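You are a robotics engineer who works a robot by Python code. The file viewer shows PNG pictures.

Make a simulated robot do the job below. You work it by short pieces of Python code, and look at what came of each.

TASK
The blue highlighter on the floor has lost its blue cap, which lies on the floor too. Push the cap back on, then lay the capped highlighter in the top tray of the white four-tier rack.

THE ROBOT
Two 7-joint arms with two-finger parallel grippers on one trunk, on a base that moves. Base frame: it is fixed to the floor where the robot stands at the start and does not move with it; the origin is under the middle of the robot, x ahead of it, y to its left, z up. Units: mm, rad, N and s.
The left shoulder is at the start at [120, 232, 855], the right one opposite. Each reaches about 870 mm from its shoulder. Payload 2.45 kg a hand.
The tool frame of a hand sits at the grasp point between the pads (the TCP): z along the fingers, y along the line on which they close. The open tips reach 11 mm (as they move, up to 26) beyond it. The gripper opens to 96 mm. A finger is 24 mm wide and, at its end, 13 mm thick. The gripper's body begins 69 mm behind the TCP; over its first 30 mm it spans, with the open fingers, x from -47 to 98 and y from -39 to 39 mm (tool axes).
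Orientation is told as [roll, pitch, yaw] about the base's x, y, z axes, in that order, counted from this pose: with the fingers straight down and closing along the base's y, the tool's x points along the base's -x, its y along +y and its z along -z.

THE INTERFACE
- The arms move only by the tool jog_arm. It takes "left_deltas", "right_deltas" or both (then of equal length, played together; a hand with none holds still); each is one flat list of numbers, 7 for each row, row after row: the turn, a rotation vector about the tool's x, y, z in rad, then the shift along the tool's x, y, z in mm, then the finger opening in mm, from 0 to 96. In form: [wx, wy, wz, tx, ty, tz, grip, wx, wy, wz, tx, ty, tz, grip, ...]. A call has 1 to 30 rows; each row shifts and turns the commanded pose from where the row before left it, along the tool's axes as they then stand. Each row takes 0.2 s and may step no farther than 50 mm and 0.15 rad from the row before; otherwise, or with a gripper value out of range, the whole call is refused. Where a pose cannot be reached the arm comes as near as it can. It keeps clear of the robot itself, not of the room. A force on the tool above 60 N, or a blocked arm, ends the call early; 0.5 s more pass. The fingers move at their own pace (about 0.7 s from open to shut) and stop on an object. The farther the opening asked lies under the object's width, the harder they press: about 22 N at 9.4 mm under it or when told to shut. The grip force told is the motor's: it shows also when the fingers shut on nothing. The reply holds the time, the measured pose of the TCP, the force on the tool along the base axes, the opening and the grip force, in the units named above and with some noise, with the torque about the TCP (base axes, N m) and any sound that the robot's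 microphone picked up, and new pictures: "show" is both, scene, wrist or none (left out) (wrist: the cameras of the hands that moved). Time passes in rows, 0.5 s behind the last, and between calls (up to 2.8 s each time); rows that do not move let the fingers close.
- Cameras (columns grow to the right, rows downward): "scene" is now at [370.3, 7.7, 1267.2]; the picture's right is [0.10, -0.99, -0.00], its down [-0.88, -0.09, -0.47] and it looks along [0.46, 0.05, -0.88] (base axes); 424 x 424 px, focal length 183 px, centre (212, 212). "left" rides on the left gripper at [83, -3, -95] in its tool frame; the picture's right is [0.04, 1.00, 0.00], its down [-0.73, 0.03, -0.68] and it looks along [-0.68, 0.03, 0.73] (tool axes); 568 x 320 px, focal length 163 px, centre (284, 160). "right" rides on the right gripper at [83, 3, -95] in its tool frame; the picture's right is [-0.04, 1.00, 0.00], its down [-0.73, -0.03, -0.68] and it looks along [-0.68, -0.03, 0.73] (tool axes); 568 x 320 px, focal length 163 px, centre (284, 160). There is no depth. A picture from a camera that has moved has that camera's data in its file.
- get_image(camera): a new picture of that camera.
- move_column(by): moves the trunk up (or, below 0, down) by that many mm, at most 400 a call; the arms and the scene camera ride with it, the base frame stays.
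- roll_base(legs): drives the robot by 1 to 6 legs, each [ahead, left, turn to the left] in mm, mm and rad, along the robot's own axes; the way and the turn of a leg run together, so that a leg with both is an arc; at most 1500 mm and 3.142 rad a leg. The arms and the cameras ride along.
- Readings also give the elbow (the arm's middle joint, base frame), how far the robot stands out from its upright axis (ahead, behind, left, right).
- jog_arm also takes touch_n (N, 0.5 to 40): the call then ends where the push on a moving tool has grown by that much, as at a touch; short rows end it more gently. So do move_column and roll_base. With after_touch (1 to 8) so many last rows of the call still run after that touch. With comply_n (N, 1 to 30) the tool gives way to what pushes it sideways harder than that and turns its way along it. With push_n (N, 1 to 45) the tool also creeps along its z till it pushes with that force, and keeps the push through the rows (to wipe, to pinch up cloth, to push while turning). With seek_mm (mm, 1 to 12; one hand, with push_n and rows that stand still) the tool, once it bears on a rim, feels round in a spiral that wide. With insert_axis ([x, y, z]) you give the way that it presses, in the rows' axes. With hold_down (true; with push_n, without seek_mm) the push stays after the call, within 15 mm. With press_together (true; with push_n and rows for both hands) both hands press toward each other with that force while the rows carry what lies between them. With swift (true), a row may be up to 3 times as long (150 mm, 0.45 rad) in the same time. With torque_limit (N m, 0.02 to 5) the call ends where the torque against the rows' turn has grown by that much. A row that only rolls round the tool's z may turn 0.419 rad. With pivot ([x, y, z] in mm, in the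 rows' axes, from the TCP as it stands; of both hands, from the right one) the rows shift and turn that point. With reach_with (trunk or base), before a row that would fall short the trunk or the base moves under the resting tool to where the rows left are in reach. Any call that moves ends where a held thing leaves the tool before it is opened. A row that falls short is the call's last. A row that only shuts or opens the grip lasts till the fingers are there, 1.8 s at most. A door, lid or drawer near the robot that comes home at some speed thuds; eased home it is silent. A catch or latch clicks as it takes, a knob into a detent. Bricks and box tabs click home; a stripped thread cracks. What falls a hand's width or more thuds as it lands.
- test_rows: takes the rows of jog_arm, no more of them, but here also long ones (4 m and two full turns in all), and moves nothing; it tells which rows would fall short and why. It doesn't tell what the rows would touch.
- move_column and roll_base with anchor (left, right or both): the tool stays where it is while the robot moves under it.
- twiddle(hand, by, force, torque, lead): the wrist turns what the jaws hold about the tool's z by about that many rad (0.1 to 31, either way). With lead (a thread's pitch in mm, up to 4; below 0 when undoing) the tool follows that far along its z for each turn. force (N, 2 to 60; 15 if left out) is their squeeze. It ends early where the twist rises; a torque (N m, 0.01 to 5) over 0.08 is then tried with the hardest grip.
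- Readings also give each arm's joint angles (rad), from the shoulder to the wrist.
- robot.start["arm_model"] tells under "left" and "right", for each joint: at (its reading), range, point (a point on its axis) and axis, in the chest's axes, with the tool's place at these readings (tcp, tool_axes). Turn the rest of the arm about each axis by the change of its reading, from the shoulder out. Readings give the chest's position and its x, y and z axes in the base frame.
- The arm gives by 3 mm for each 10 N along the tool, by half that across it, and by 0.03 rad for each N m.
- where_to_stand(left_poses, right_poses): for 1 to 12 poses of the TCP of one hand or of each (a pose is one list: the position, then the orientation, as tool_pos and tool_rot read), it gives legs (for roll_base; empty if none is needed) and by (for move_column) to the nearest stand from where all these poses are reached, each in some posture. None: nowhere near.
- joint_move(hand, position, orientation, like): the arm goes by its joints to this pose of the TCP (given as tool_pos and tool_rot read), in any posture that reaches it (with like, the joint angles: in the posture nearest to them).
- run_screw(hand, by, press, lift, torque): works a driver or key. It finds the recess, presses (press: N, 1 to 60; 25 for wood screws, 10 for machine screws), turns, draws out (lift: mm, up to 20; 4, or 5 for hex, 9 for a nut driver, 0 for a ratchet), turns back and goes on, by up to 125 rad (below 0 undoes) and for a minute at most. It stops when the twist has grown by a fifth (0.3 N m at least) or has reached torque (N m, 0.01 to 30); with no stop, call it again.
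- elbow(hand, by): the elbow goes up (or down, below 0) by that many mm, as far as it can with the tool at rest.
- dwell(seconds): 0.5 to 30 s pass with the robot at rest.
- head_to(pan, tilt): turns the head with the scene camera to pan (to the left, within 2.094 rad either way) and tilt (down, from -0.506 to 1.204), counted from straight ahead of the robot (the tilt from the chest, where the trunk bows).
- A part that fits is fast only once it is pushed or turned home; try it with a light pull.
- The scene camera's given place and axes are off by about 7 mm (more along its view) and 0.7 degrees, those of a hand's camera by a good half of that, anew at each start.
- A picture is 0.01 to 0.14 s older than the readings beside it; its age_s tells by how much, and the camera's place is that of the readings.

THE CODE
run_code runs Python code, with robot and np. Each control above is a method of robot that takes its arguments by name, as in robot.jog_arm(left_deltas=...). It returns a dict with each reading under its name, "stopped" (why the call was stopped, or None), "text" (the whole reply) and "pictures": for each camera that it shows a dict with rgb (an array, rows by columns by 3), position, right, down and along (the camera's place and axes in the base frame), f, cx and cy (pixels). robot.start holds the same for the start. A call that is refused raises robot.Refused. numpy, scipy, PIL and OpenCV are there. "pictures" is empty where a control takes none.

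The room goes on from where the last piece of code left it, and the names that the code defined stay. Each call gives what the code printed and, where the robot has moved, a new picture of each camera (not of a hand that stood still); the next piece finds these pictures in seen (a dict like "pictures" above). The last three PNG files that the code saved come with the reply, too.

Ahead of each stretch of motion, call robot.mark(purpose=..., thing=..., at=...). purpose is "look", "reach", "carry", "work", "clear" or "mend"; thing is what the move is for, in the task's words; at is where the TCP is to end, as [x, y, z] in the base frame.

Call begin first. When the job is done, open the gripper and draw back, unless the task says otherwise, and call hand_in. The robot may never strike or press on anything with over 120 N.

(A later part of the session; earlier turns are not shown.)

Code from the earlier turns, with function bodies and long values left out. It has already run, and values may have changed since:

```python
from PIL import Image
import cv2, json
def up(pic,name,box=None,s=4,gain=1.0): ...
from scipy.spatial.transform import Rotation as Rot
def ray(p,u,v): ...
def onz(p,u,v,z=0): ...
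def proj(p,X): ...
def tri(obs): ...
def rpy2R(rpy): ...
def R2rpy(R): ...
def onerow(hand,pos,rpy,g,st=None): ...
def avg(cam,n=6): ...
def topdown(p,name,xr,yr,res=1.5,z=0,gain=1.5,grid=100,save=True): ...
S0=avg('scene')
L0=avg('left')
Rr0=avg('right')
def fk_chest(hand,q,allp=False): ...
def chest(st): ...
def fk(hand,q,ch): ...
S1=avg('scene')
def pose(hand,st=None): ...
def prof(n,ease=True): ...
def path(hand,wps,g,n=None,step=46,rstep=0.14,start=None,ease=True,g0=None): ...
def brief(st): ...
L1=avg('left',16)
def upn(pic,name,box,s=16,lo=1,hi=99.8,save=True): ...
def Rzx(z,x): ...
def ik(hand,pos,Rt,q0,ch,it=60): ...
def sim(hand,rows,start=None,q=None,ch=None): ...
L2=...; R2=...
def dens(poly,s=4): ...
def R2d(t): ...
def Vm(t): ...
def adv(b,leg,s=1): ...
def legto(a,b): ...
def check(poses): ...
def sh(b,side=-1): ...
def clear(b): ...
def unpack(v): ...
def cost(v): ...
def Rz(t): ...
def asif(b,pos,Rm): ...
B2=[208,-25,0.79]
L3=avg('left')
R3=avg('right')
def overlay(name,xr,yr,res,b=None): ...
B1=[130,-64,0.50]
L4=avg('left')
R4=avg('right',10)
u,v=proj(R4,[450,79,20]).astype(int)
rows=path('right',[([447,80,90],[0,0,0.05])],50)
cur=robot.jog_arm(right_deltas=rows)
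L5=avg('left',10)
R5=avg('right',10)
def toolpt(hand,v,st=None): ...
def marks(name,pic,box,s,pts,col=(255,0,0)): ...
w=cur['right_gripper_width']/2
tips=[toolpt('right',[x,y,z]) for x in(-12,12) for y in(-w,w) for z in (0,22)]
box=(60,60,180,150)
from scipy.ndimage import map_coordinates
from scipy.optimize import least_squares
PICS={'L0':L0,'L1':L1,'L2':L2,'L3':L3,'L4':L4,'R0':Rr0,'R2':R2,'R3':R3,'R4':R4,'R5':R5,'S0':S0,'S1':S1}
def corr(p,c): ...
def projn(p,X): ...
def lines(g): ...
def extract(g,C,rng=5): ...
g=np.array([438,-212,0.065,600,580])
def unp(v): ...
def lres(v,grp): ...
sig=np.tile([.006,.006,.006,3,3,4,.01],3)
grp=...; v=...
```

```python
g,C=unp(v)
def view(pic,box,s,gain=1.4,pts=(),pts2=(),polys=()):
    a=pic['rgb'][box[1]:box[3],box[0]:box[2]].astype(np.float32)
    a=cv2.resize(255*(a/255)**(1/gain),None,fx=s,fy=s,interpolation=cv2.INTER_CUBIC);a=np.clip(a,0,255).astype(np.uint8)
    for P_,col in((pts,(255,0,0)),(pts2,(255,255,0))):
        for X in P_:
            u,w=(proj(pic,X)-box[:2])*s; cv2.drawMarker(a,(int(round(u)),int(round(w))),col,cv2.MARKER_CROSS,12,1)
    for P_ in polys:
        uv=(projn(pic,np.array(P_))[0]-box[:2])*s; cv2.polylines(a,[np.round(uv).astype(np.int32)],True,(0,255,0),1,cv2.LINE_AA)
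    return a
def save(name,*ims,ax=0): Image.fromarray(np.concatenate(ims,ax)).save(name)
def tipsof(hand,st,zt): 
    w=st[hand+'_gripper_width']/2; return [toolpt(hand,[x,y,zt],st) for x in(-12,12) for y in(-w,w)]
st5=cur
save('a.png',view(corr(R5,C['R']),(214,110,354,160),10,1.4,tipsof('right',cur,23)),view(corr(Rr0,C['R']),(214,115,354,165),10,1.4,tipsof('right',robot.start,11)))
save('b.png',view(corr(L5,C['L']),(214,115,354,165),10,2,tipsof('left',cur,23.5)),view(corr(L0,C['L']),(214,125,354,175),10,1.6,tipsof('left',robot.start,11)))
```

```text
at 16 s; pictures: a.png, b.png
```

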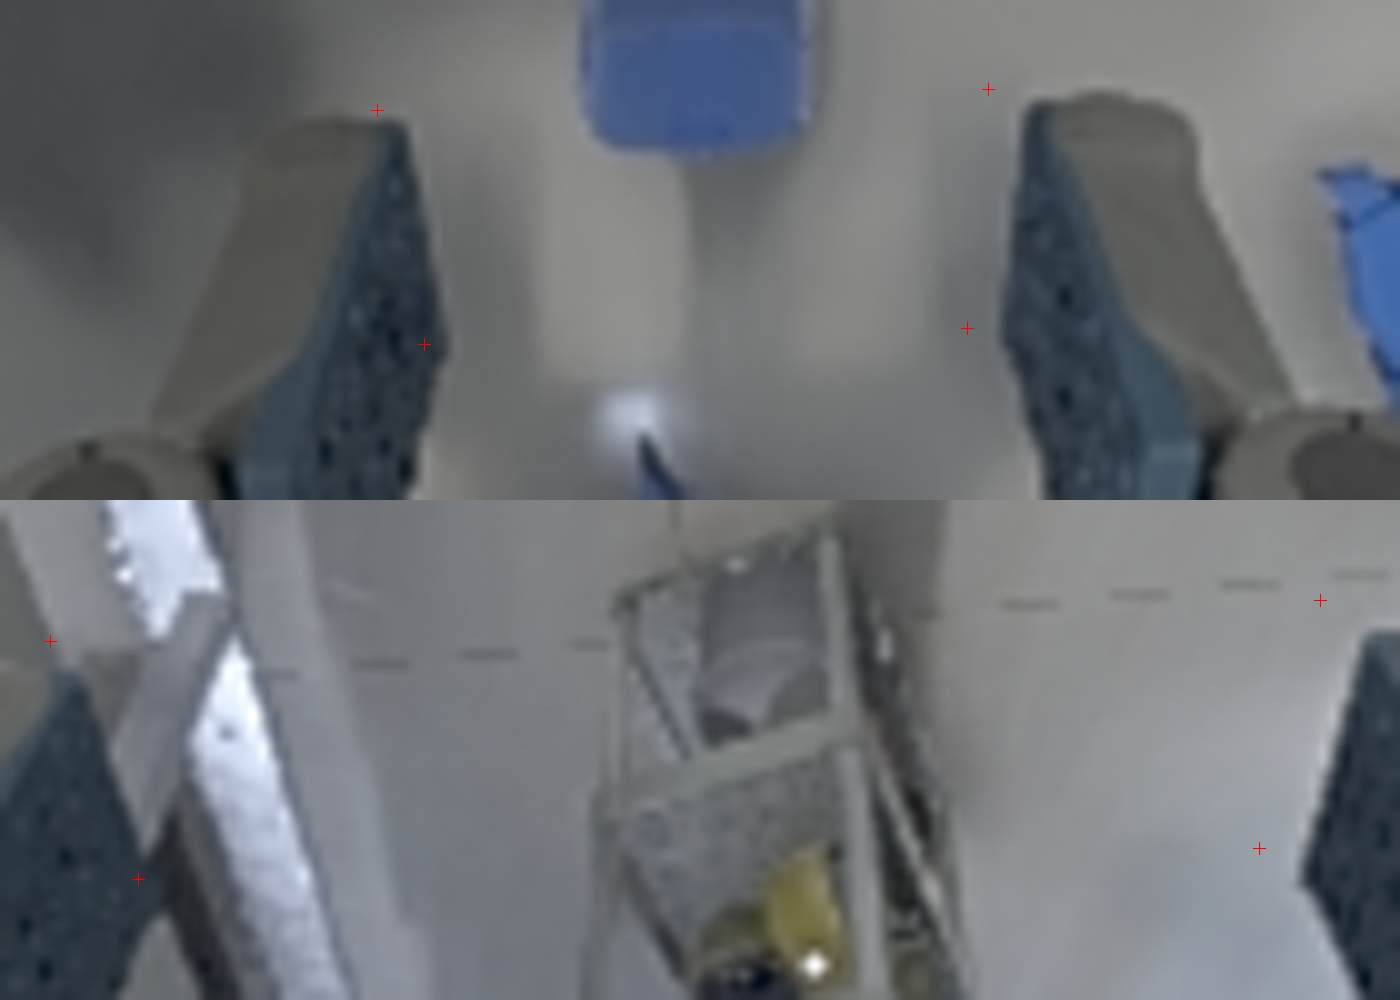

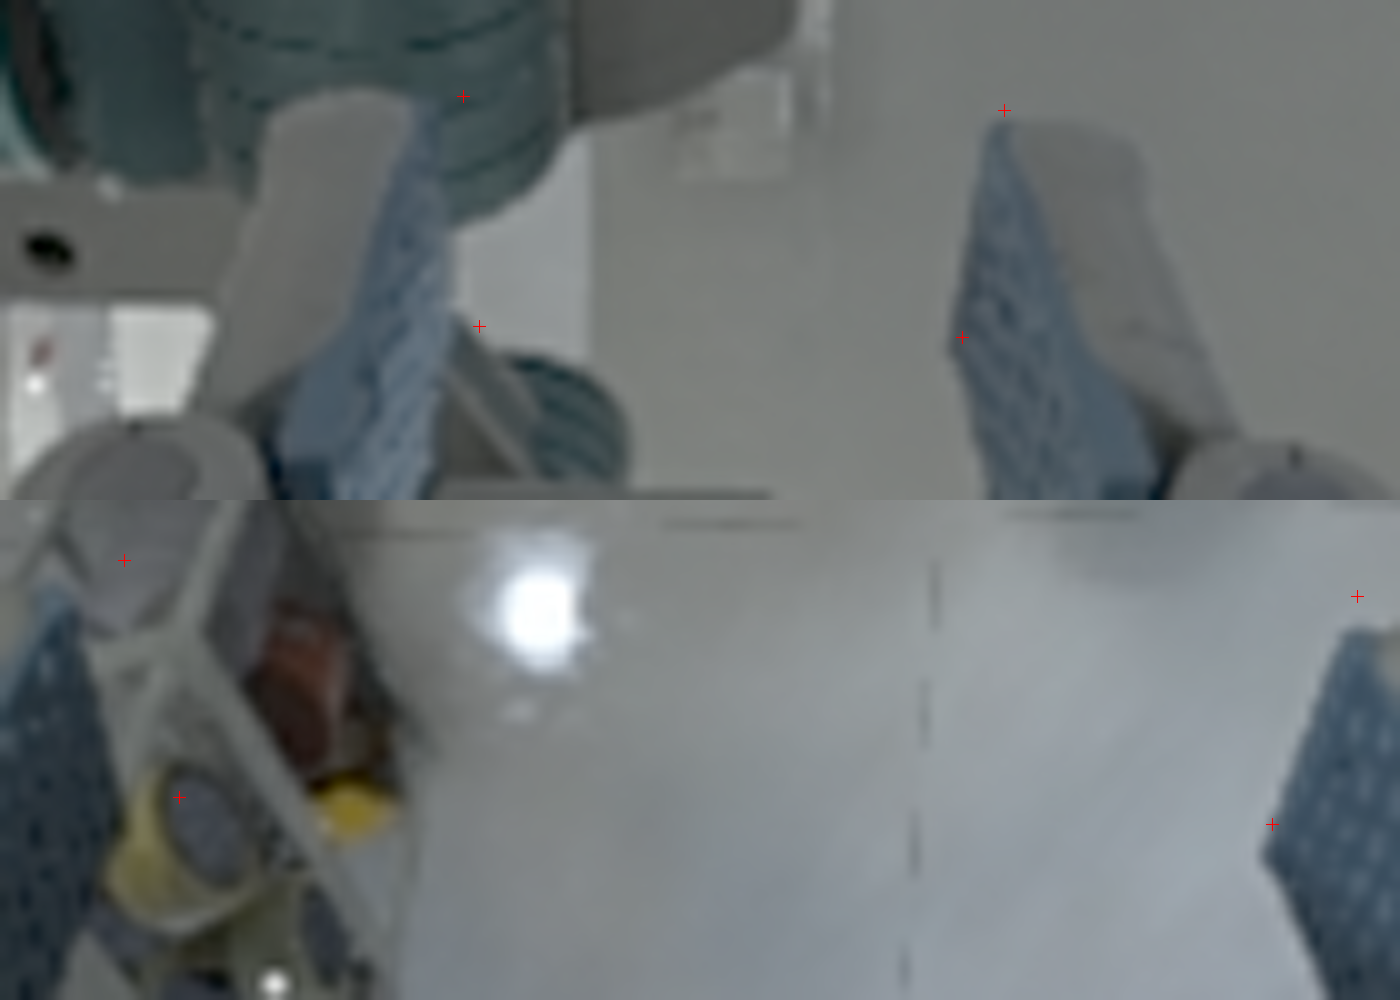

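```python
print(robot.get_image(camera='right').keys())
def nomcam(h):
    T=Rz(-0.04 if h=='L' else 0.04);s,c=0.678,np.sqrt(1-0.678**2)
    return dict(position=T@[83,0,-95],right=T@[0,1,0],down=T@[-c,0,-s],along=T@[-s,0,c],f=162.9,cx=284,cy=160)
for h,hn,pic in(('R','right',R5),('L','left',L5)):
    p,Rm=pose(hn);print(Rm.T@(pic['position']-p),Rm.T@pic['along'],Rm.T@pic['right'],nomcam(h)['position'],nomcam(h)['along'])
FO=[('R',49.6,0,1,-1,254.3,122.0),('R',49.6,0,-1,-1,258.8,145.5),('R',49.6,0,1,1,316.5,120.2),('R',49.6,0,-1,1,314.0,143.5),
('R',96.2,2,1,-1,222.0,132.2),('R',96.2,2,-1,-1,230.0,155.2),('R',96.2,2,1,1,350.8,128.2),('R',96.2,2,-1,1,344.0,153.0),
('L',44.8,1,1,-1,257.8,124.8),('L',44.8,1,-1,-1,259.7,148.5),('L',44.8,1,1,1,312.9,127.0),('L',44.8,1,-1,1,308.8,150.0),
('L',96,2,1,-1,221.8,133.6),('L',96,2,1,1,348.5,137.9),('L',96,2,-1,1,340.0,160.6)]
def fres(C,e):
    zs=[e[0],e[0]+0.6,e[1]]
    return np.array([proj(corr(nomcam(h),C[h]),[sx*e[2],sy*(w/2+e[3]),zs[zi]])-[u,vv] for h,w,zi,sx,sy,u,vv in FO])
def allres(x):
    return np.r_[np.concatenate(lres(x[:26],grp))*0.5,x[5:26]/sig*0.5,fres(unp(x)[1],x[26:]).ravel()*1.5,(x[26:]-[23,10.5,11.7,0])/[3,1,0.5,0.5]*0.5]
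r=least_squares(allres,np.r_[v,23,11,12,0],loss='soft_l1',f_scale=0.7,x_scale=np.r_[3,3,.01,3,3,sig,1,1,1,1])
g,C=unp(r.x);print(g,C,r.x[26:]);print(fres(C,r.x[26:]).T)
print({k:float(np.round(np.median(x),2)) for k,x in zip(grp,lres(r.x[:26],grp))})
def rrect(a,b,r,n=5):
    return np.array([[sx*(a-r)+r*np.cos(t),sy*(b-r)+r*np.sin(t)] for i,(sx,sy) in enumerate(((1,1),(-1,1),(-1,-1),(1,-1))) for t in np.linspace(i*np.pi/2,(i+1)*np.pi/2,n)])
def cappoly(x,y,yaw,h=38,a=7.5,b=12.5,a2=7,b2=11.5):
    return [np.c_[rrect(a,b,4)@R2d(yaw).T+[x,y],np.zeros(20)],np.c_[rrect(a2,b2,4)@R2d(yaw).T+[x,y],np.full(20,h)]]
def around(k,pic,X,r,s,gain=1.5,**kw):
    p=corr(pic,C[k]);u,w=proj(p,X).astype(int);u=int(np.clip(u,r,p['rgb'].shape[1]-r));w=int(np.clip(w,r,p['rgb'].shape[0]-r));return view(p,(u-r,w-r,u+r,w+r),s,gain,**kw)
cp=cappoly(449,79,0.06)
ims=[around(k,p,[449,79,20],24,10,polys=cp) for k,p in(('R',R5),('R',R4),('R',R2),('R',R3),('L',L1),('L',L4))]
save('a.png',np.concatenate(ims[:3],1),np.concatenate(ims[3:],1))
```

```text
dict_keys(['stopped', 'text', 'taken', 'pictures'])
[ 81.744   4.429 -95.265] [-0.679 -0.027  0.734] [-0.041  0.999 -0.001] [ 82.934   3.319 -95.   ] [-0.677 -0.027  0.735]
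[ 82.5    -3.116 -94.514] [-0.677  0.027  0.736] [ 0.039  0.999 -0.002] [ 82.934  -3.319 -95.   ] [-0.677  0.027  0.735]
[ 440.864 -224.932    0.069  601.967  602.538] {'L': array([ 0.004,  0.006,  0.006, -1.904, -0.03 ,  1.397, -0.003]), 'R': array([-0.007, -0.008, -0.005, -0.396,  2.501,  2.506, -0.004]), 'S': array([ 0.001, -0.013, -0.006, -0.564,  0.957, -0.298,  0.002])} [23.534 10.027 12.093  0.519]
[[ 0.238  0.071  0.027  0.002 -0.15   0.293 -0.326 -0.324  0.024 -0.077
   0.256  0.178 -0.173  0.105  0.07 ]
 [ 0.169 -0.057 -0.051  0.427 -0.001  0.593  0.061 -0.089  0.364 -0.232
  -0.135 -0.447  0.194 -0.453 -0.155]]
{('L0', 0): 0.13, ('L0', 1): -0.0, ('L0', 2): 0.06, ('L0', 3): 0.12, ('L1', 0): -0.74, ('L1', 1): -0.4, ('L1', 3): 0.05, ('L2', 0): 0.14, ('L2', 2): -0.26, ('L3', 0): -0.04, ('L3', 2): 0.07, ('L4', 0): 0.16, ('L4', 2): -0.01, ('R0', 0): -0.02, ('R0', 2): -0.08, ('R0', 3): 0.09, ('R2', 0): -0.11, ('R2', 1): 0.24, ('R2', 2): 0.37, ('R2', 3): -0.17, ('R3', 0): -0.52, ('R3', 1): -0.14, ('R3', 2): -0.01, ('R3', 3): 0.34, ('R4', 0): 0.11, ('R4', 1): 0.13, ('R4', 2): -0.43, ('R4', 3): 0.13, ('R5', 0): 0.34, ('R5', 2): -0.11, ('R5', 3): -0.8, ('S0', 0): 0.0, ('S0', 1): -0.2, ('S0', 2): 0.0, ('S0', 3): 0.06, ('S1', 0): 0.05, ('S1', 1): -0.23, ('S1', 2): -0.03, ('S1', 3): 0.04}
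at 16 s; pictures: a.png
```

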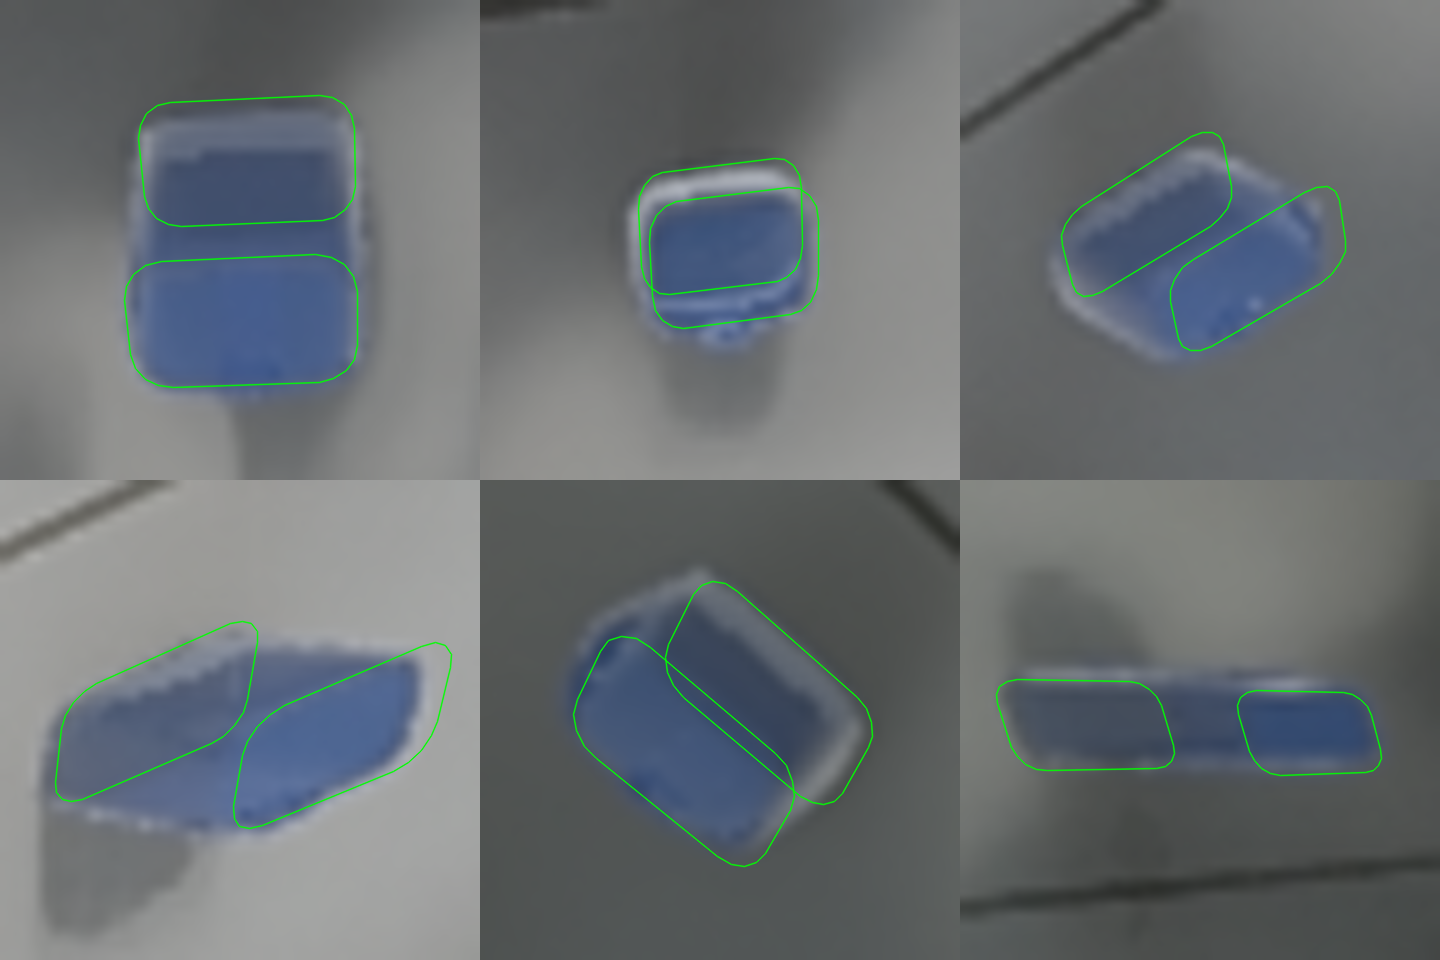

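```python
def toolfrom(pic,h):
    n=nomcam(h);M=np.column_stack([pic['right'],pic['down'],pic['along']]);U,_,Vt=np.linalg.svd(M);M=U@Vt
    Rm=M@np.column_stack([n['right'],n['down'],n['along']]).T
    return pic['position']-Rm@n['position'],Rm
s0=toolfrom(R5,'R');print(s0[0],R2rpy(s0[1]))
robot.mark(purpose="reach",thing="blue cap",at=[450,79,48])
rows=path('right',[([450.3,79,48.5],[0,0,0.06])],38,start=s0,n=4)
cur=robot.jog_arm(right_deltas=rows); brief(cur)
L6=avg('left',8);R6=avg('right',8)
s0=toolfrom(R6,'R');print(s0[0],R2rpy(s0[1]))
cp=cappoly(450.3,79,0.06,35.5,7.5,12.5,7.5,12.2)
save('a.png',around('R',R6,[450,79,20],45,8,polys=cp),around('L',L6,[450,79,20],45,8,2,polys=cp),ax=1)
```

```text
[447.994  81.939  90.094] [-0.005  0.     0.048]
stopped: None t 17.7 base [128.6, -60.7, 0.494] trunk [0.0, 567.0]
left [415.5, 268.0, 350.4] [1.573, -0.002, -2.643] F [0.4, -0.6, 0.2] M [-0.01, -0.02, 0.0] w 44.8 gf 0.0 q [0.737, 0.775, -0.913, 1.337, 2.648, -1.171, 2.416] elb [77.5, 427.7, 565.6]
right [448.3, 76.8, 47.4] [0.006, 0.001, 0.064] F [-0.1, 0.0, -0.2] M [0.0, 0.02, 0.01] w 37.5 gf 0.0 q [1.157, -0.019, -2.154, 0.754, -2.264, 0.621, -1.246] elb [491.9, -95.1, 525.1]
[448.936  77.662  48.382] [ 0.006 -0.     0.065]
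at 18 s; pictures: scene, right, a.png
```

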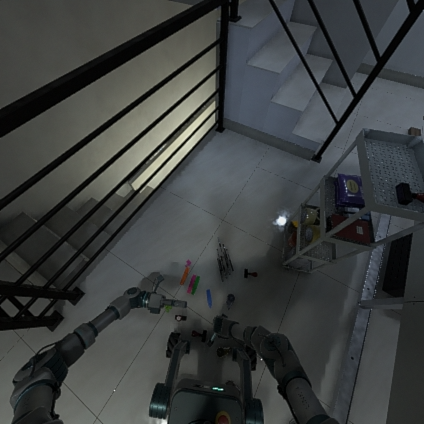

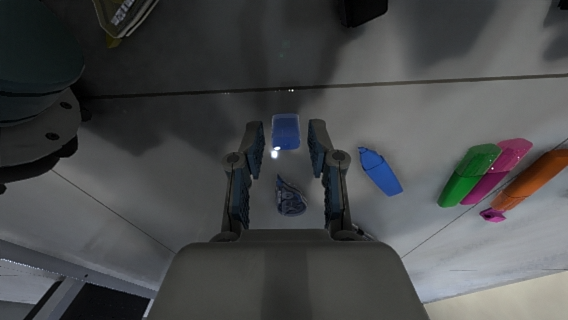

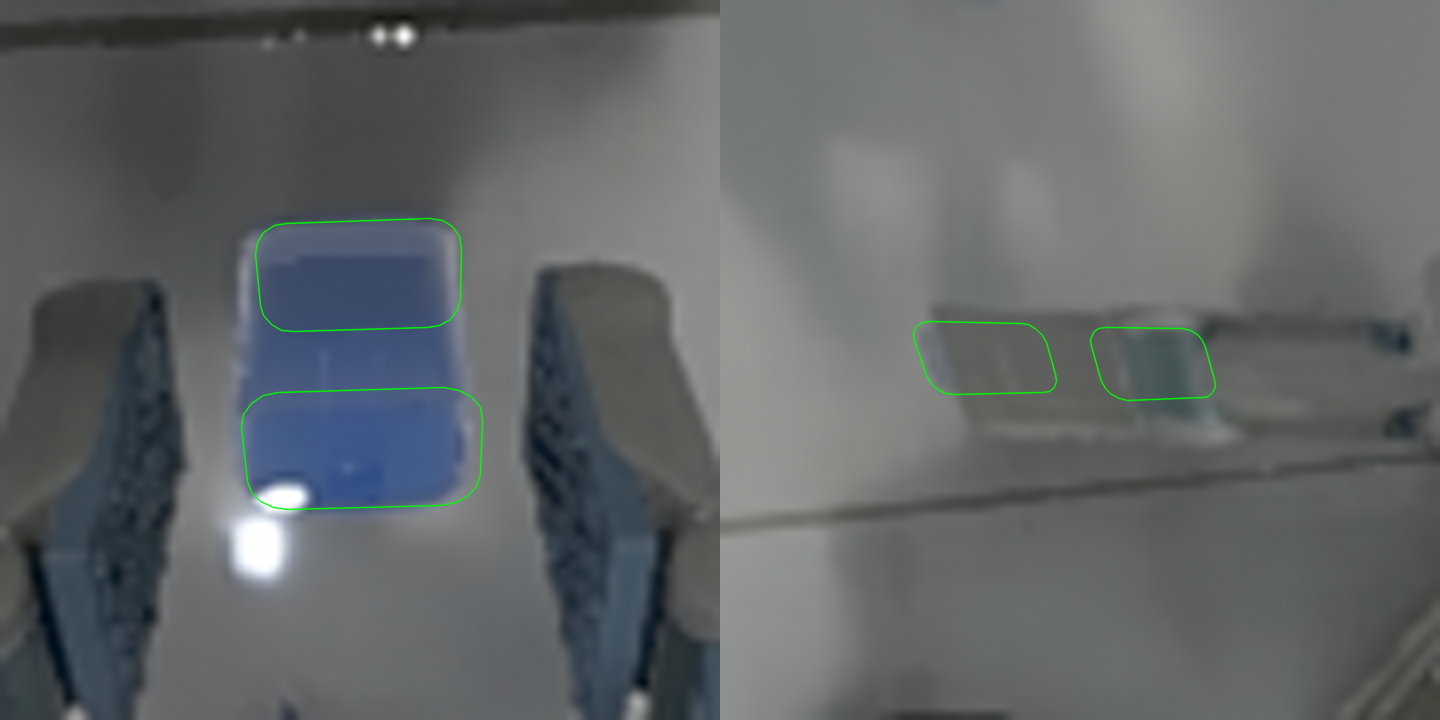

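```python
cur=robot.jog_arm(right_deltas=[0,0,0,0,0,0,17]); brief(cur)
R7=avg('right',8);L7=avg('left',8)
sR=toolfrom(R7,'R');sL=toolfrom(L7,'L')
save('a.png',view(R7,(234,90,334,180),10))
zL=sL[1][:,2]
for xs in(1,-1):
    Rh=Rzx(-zL,sL[1][:,1]*xs)
    rows=path('right',[(sR[0]+[0,0,60],sR[1]),(sL[0]+zL*105,Rh),(sL[0]+zL*55,Rh)],17,start=sR)
    print(xs,len(rows)//7,sim('right',rows),robot.test_rows(right_deltas=rows)['text'][:300])
```

```text
stopped: None t 18.5 base [128.6, -60.8, 0.494] trunk [0.0, 567.0]
left [415.5, 267.9, 350.4] [1.573, -0.002, -2.643] F [0.0, -0.1, -0.5] M [0.02, -0.05, -0.01] w 44.8 gf 0.0 q [0.737, 0.775, -0.913, 1.337, 2.648, -1.171, 2.416] elb [77.5, 427.7, 565.6]
right [448.6, 76.3, 47.3] [0.005, 0.003, 0.063] F [0.8, 0.4, 0.2] M [0.0, -0.02, -0.03] w 24.7 gf 16.1 q [1.157, -0.019, -2.154, 0.754, -2.262, 0.623, -1.248] elb [491.9, -95.1, 525.1]
1 18 (array([ 0.707,  0.261, -0.843,  1.31 , -0.974,  0.887, -2.045]), np.float64(5.818242115249225e-13)) every row is in reach
-1 21 (array([ 1.315,  0.38 , -1.904,  1.309, -2.66 , -0.72 , -2.914]), np.float64(197.87070032188856)) right hand would fall short: row 6, 7, 8, 9, 10, 11, 12, 13, 14, 15, 16, 17, 18, 19 (row 6: joint 3, 5 at its end (1 is at the shoulder); short by 14.0 mm and 0.14 rad; another posture of the arm reaches the last pose; with reach_with the robot looks for a place from which the rows are in reach)
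at 19 s; pictures: scene, right, a.png
```

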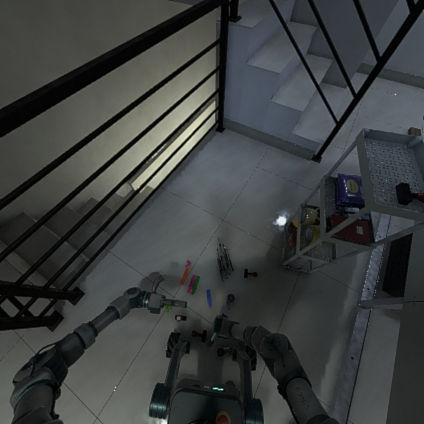

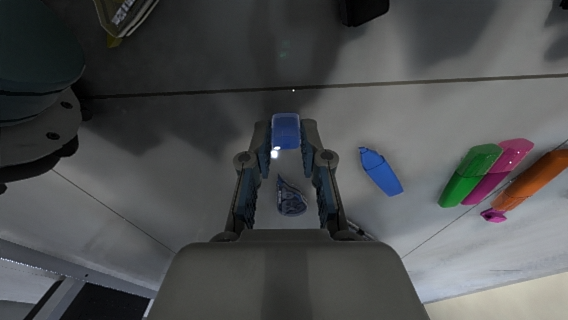

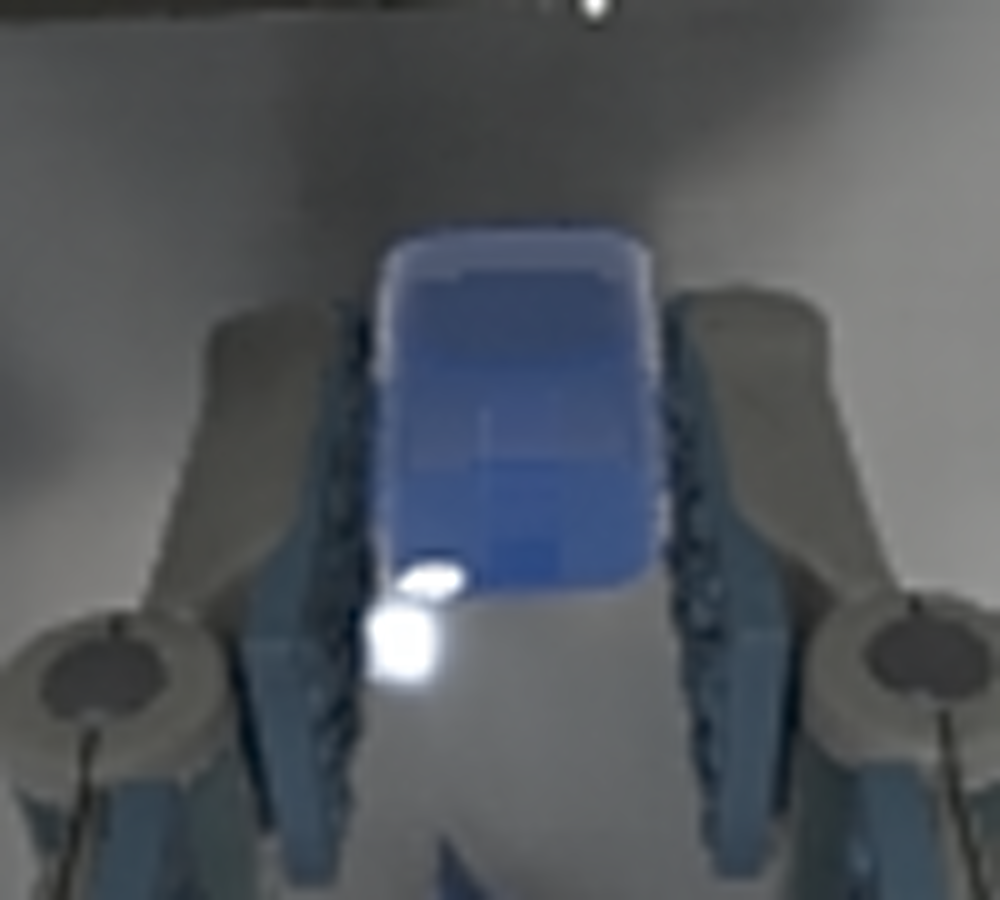

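```python
Rh=Rzx(-zL,sL[1][:,1])
tgt=sL[0]+zL*88+sL[1][:,1]*2
rows=path('right',[(sR[0]+[0,0,60],sR[1]),(sL[0]+zL*115-[0,0,15],Rh),(tgt,Rh)],17,start=sR)
t=robot.test_rows(right_deltas=rows)['text'];print(t)
if t.startswith('every'):
    robot.mark(purpose="carry",thing="blue cap",at=[float(x) for x in sL[0]+zL*55])
    cur=robot.jog_arm(right_deltas=rows); brief(cur)
    R8=avg('right',10);L8=avg('left',10)
    sR=toolfrom(R8,'R');sL=toolfrom(L8,'L')
    print('R in L',sL[1].T@(sR[0]-sL[0]),'\n',sL[1].T@sR[1])
    def T(s,P): return np.atleast_2d(P)@s[1].T+s[0]
    def pads(s,w,zt): return [T(s,[[12,y,zt],[-12,y,zt],[-12,y,zt-30],[12,y,zt-30]]) for y in(-w/2-.5,w/2+.5)]
    def ring(z,a,b,x=0,y=0): return np.c_[rrect(a,b,4)+[x,y],np.full(20,z)]
    pl=pads(sR,24.7,25.7)+pads(sL,44.8,24.1)+[T(sR,ring(48.4,7.5,12.5,-1.5)),T(sR,ring(13,7.5,12,-1.5))]
    save('a.png',view(corr(R8,C['R']),(224,60,344,180),9,1.4),view(corr(R8,C['R']),(224,60,344,180),9,1.4,polys=pl),ax=1)
    save('b.png',view(corr(L8,C['L']),(224,60,344,180),9,1.8),view(corr(L8,C['L']),(224,60,344,180),9,1.8,polys=pl),ax=1)
```

```text
every row is in reach
stopped: None t 22.3 base [128.6, -60.7, 0.494] trunk [0.0, 567.0]
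left [415.5, 267.9, 350.4] [1.573, -0.002, -2.645] F [0.3, -0.4, 0.1] M [-0.02, 0.01, 0.02] w 44.8 gf 0.0 q [0.737, 0.773, -0.913, 1.333, 2.649, -1.175, 2.414] elb [80.1, 427.7, 567.0]
right [455.8, 189.9, 351.6] [-0.006, 1.563, -1.084] F [-0.6, 0.8, 0.2] M [0.0, 0.0, 0.02] w 24.7 gf 16.0 q [0.864, 0.449, -1.154, 1.382, -0.564, 0.749, -2.251] elb [501.0, -264.9, 515.4]
R in L [-1.223  1.105 88.606] 
 [[-0.001  1.     0.005]
 [ 1.     0.001 -0.005]
 [-0.005  0.005 -1.   ]]
at 22 s; pictures: scene, right
```

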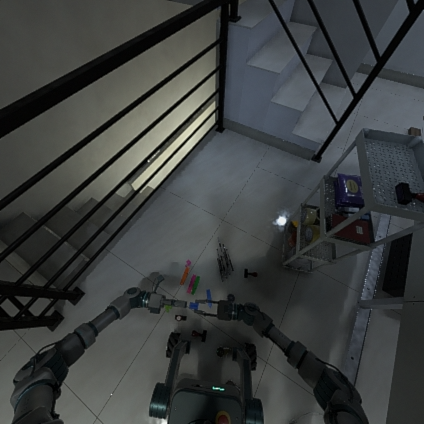

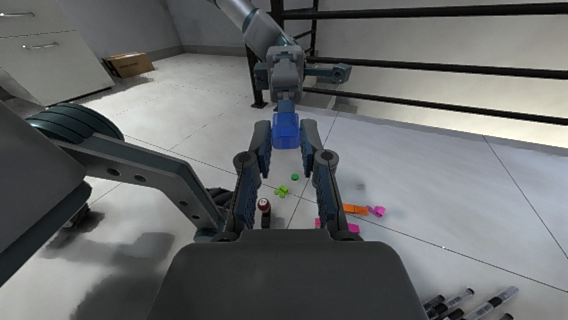

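```python
save('a.png',view(corr(R8,C['R']),(249,70,319,170),10,1.4),view(corr(R8,C['R']),(249,70,319,170),10,1.4,polys=pl),ax=1)
save('b.png',view(corr(L8,C['L']),(249,70,319,170),10,1.8),view(corr(L8,C['L']),(249,70,319,170),10,1.8,polys=pl),ax=1)
```

```text
at 22 s; pictures: a.png, b.png
```

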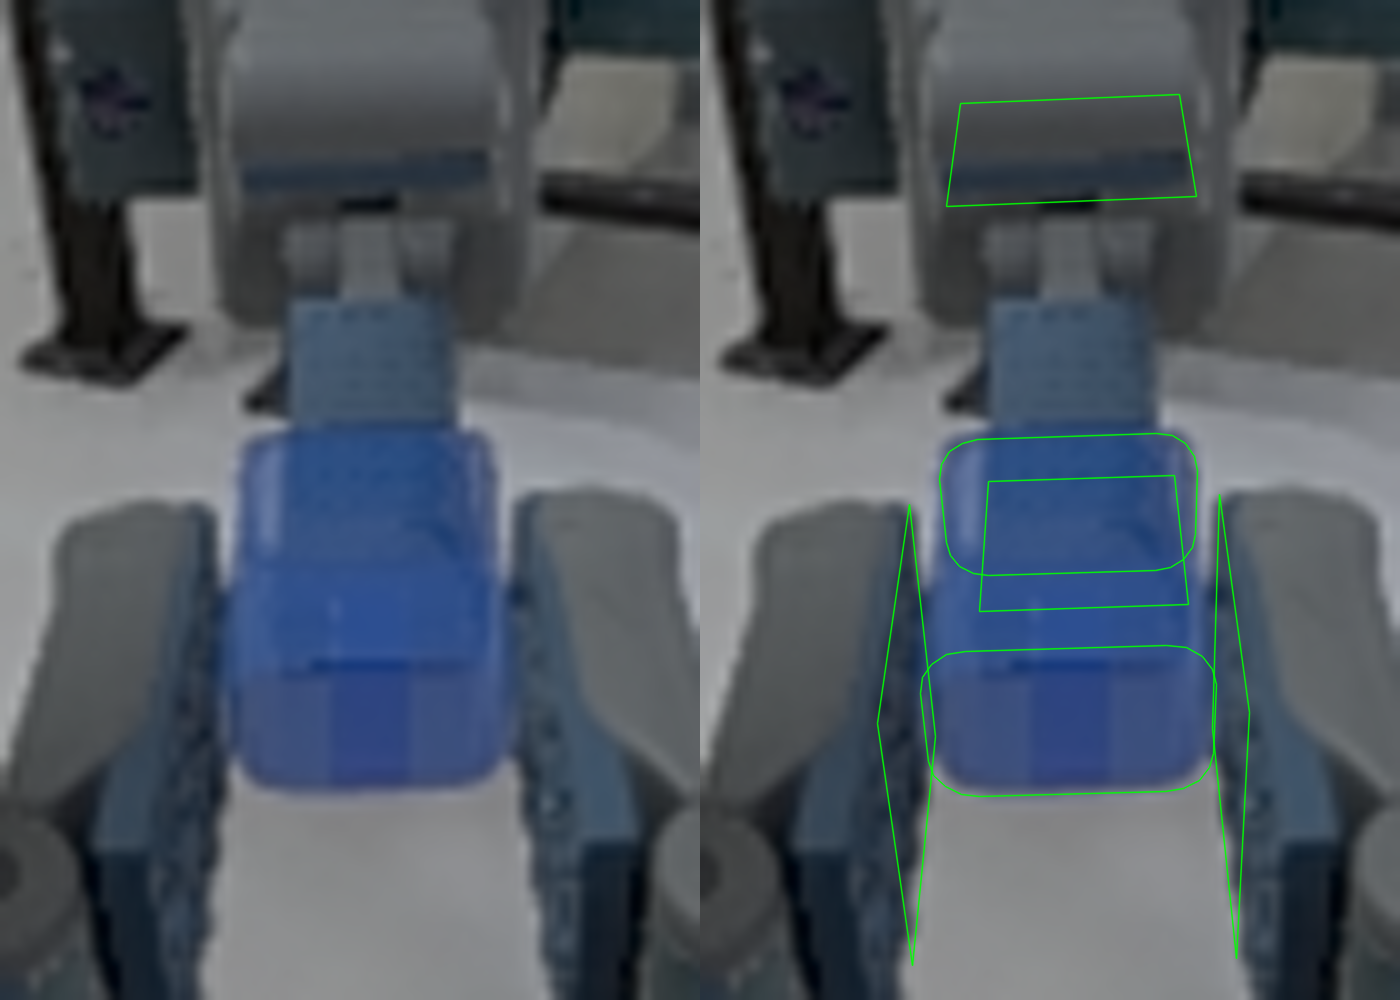

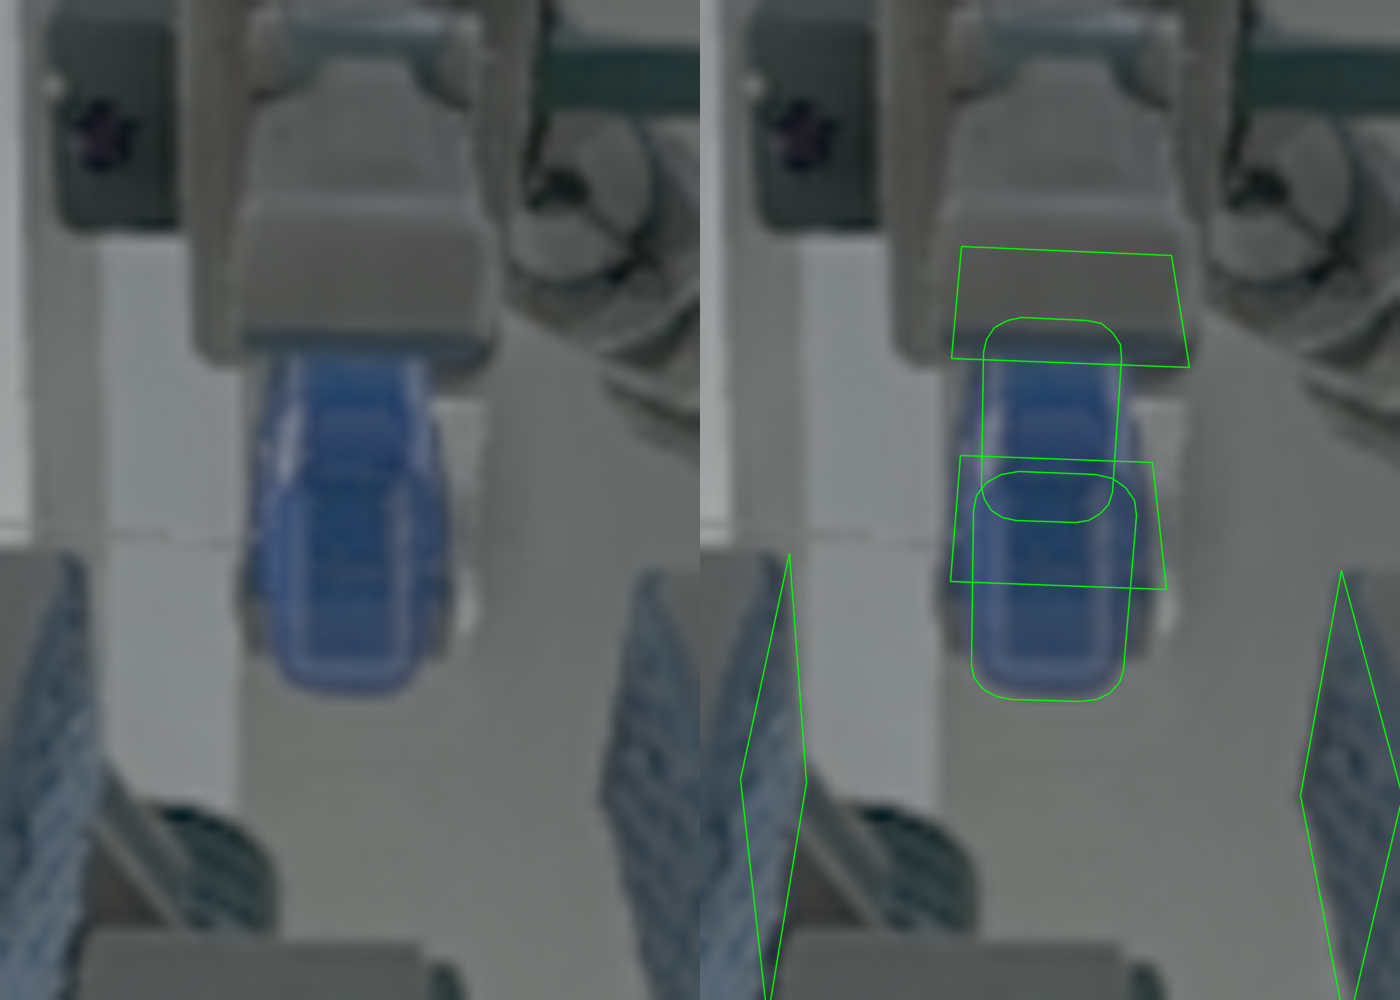

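```python
rr=[];rl=[]
for dz,gl in((10,38),(14,32),(10.3,27)):
    rr+=[0,0,0,0,0,dz,17]; rl+=[0,0,0,0,0,0,gl]
t=robot.test_rows(left_deltas=rl,right_deltas=rr)['text'];print(t)
if t.startswith('every'):
    cur=robot.jog_arm(left_deltas=rl,right_deltas=rr); brief(cur)
    R9=avg('right',10);L9=avg('left',10)
    sR=toolfrom(R9,'R');sL=toolfrom(L9,'L')
    print('R in L',sL[1].T@(sR[0]-sL[0]),'\n',sL[1].T@sR[1])
    pl=pads(sR,24.7,25.7)+pads(sL,27,25.5)
    save('a.png',view(corr(R9,C['R']),(249,70,319,170),10,1.4,polys=pl),view(corr(L9,C['L']),(249,70,319,170),10,1.8,polys=pl),ax=1)
```

```text
every row is in reach
stopped: None t 23.5 base [128.6, -60.8, 0.494] trunk [0.0, 567.0]
left [415.2, 267.8, 350.2] [1.575, -0.004, -2.642] F [-0.9, 0.2, 0.6] M [0.0, -0.02, -0.03] w 26.4 gf 0.0 q [0.737, 0.773, -0.913, 1.332, 2.649, -1.176, 2.414] elb [76.8, 429.5, 564.7]
right [440.3, 220.4, 351.7] [0.138, 1.563, -0.939] F [-0.2, 0.0, 0.2] M [-0.03, -0.01, 0.01] w 24.7 gf 16.2 q [0.876, 0.375, -1.169, 1.349, -0.59, 0.709, -2.238] elb [493.6, -238.6, 509.5]
R in L [ 1.392  1.05  52.509] 
 [[-0.005  1.     0.003]
 [ 1.     0.005 -0.005]
 [-0.005  0.003 -1.   ]]
at 24 s; pictures: scene, right, left, a.png
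```

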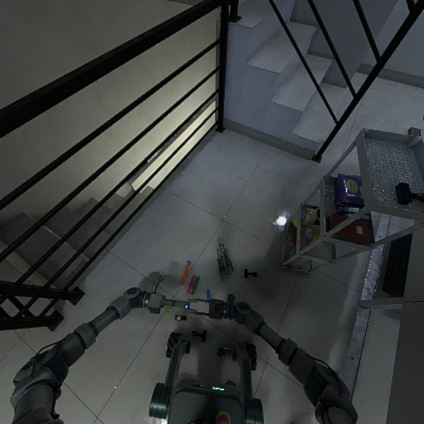

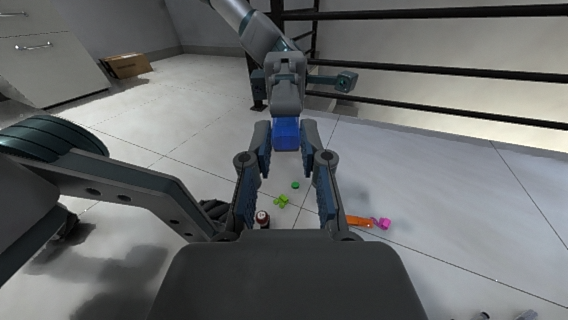

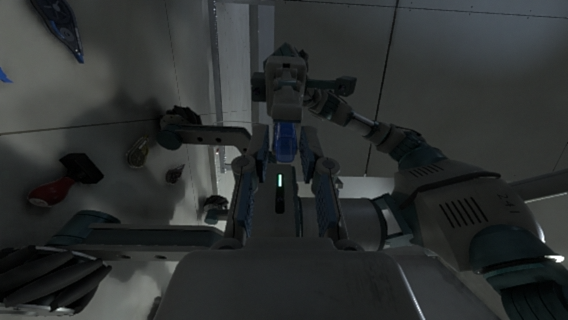

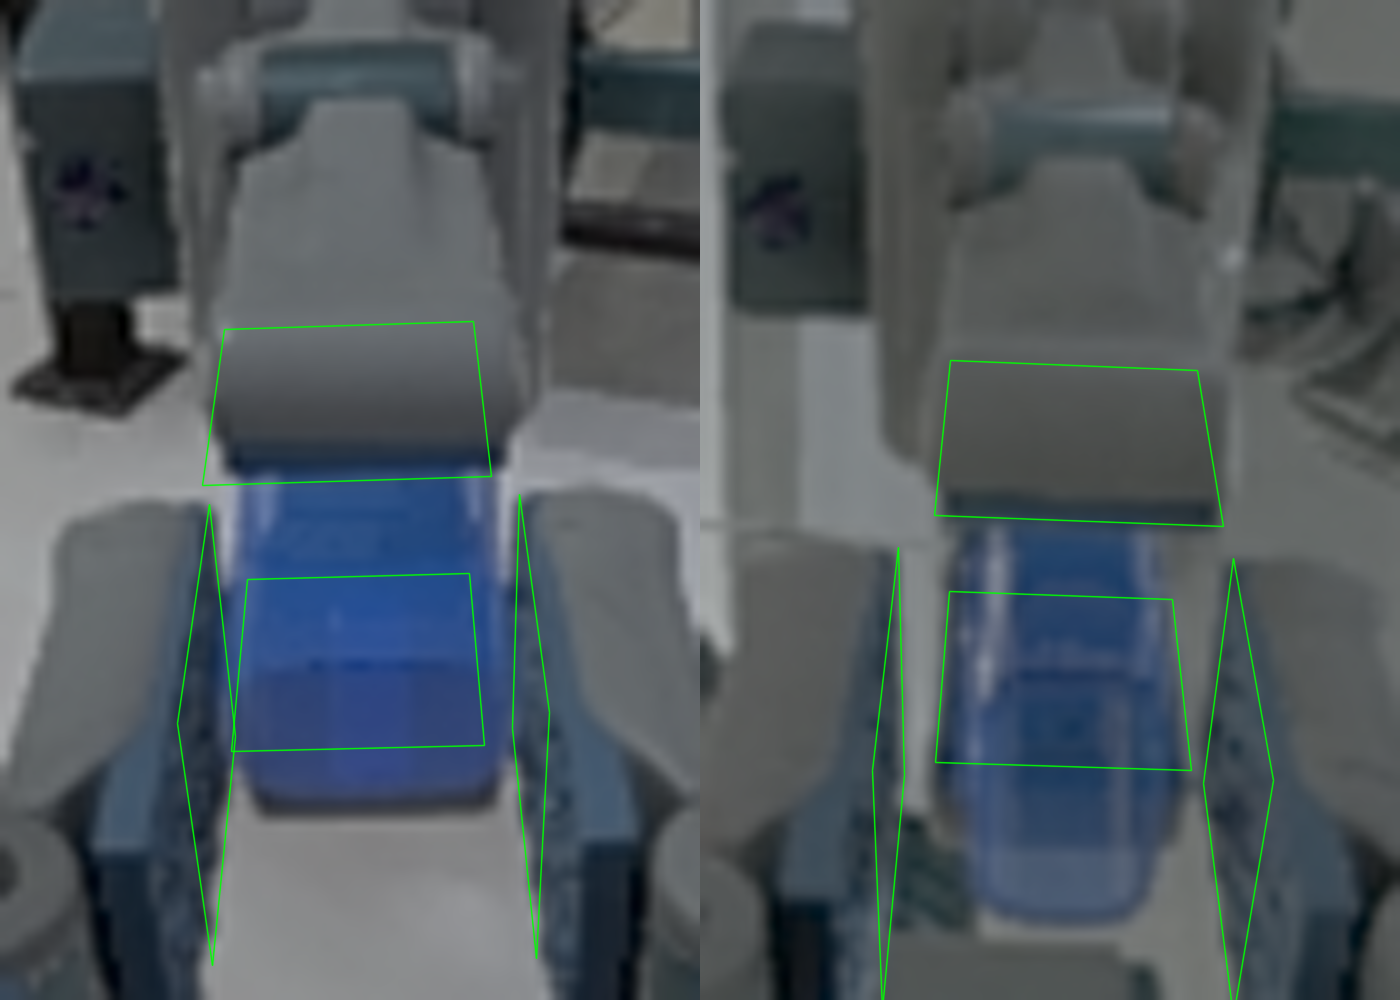

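```python
robot.mark(purpose="reach",thing="blue cap",at=[float(x) for x in sL[0]])
cur=robot.jog_arm(left_deltas=[0,0,0,0,0,0,0]); brief(cur)
R10=avg('right',8);L10=avg('left',8)
save('a.png',view(corr(R10,C['R']),(249,70,319,170),10,1.4),view(corr(L10,C['L']),(249,70,319,170),10,1.8),ax=1)
for k,p in(('R',R6),('R',R4),('L',L1)):
    ims.append(topdown(corr(p,C[k]),'',(460,575),(140,250),res=0.22,z=8,grid=20,gain=1.3,save=False))
save('b.png',*ims[-3:],ax=1)
check([cur['robot x, y, heading'],B2])
```

```text
stopped: None t 24.3 base [128.6, -60.7, 0.494] trunk [0.0, 567.0]
left [415.4, 268.3, 350.2] [1.575, -0.006, -2.642] F [0.2, -0.3, 0.0] M [0.0, 0.0, 0.02] w 16.8 gf 21.8 q [0.737, 0.773, -0.913, 1.33, 2.649, -1.176, 2.416] elb [78.5, 427.9, 563.1]
right [440.3, 220.1, 351.7] [0.104, 1.567, -0.974] F [-0.1, 0.3, 0.9] M [0.02, 0.01, -0.01] w 24.7 gf 15.5 q [0.876, 0.375, -1.169, 1.349, -0.59, 0.71, -2.239] elb [496.2, -243.0, 510.7]
[ 85.28 -19.02   0.3 ] {'tape3': 66, 'tape2': 28, 'stamp': 50, 'stamp2': 32, 'tape1': 40, 'cap': 51, 'strip': 27}
at 24 s; pictures: scene, left, a.png, b.png
```

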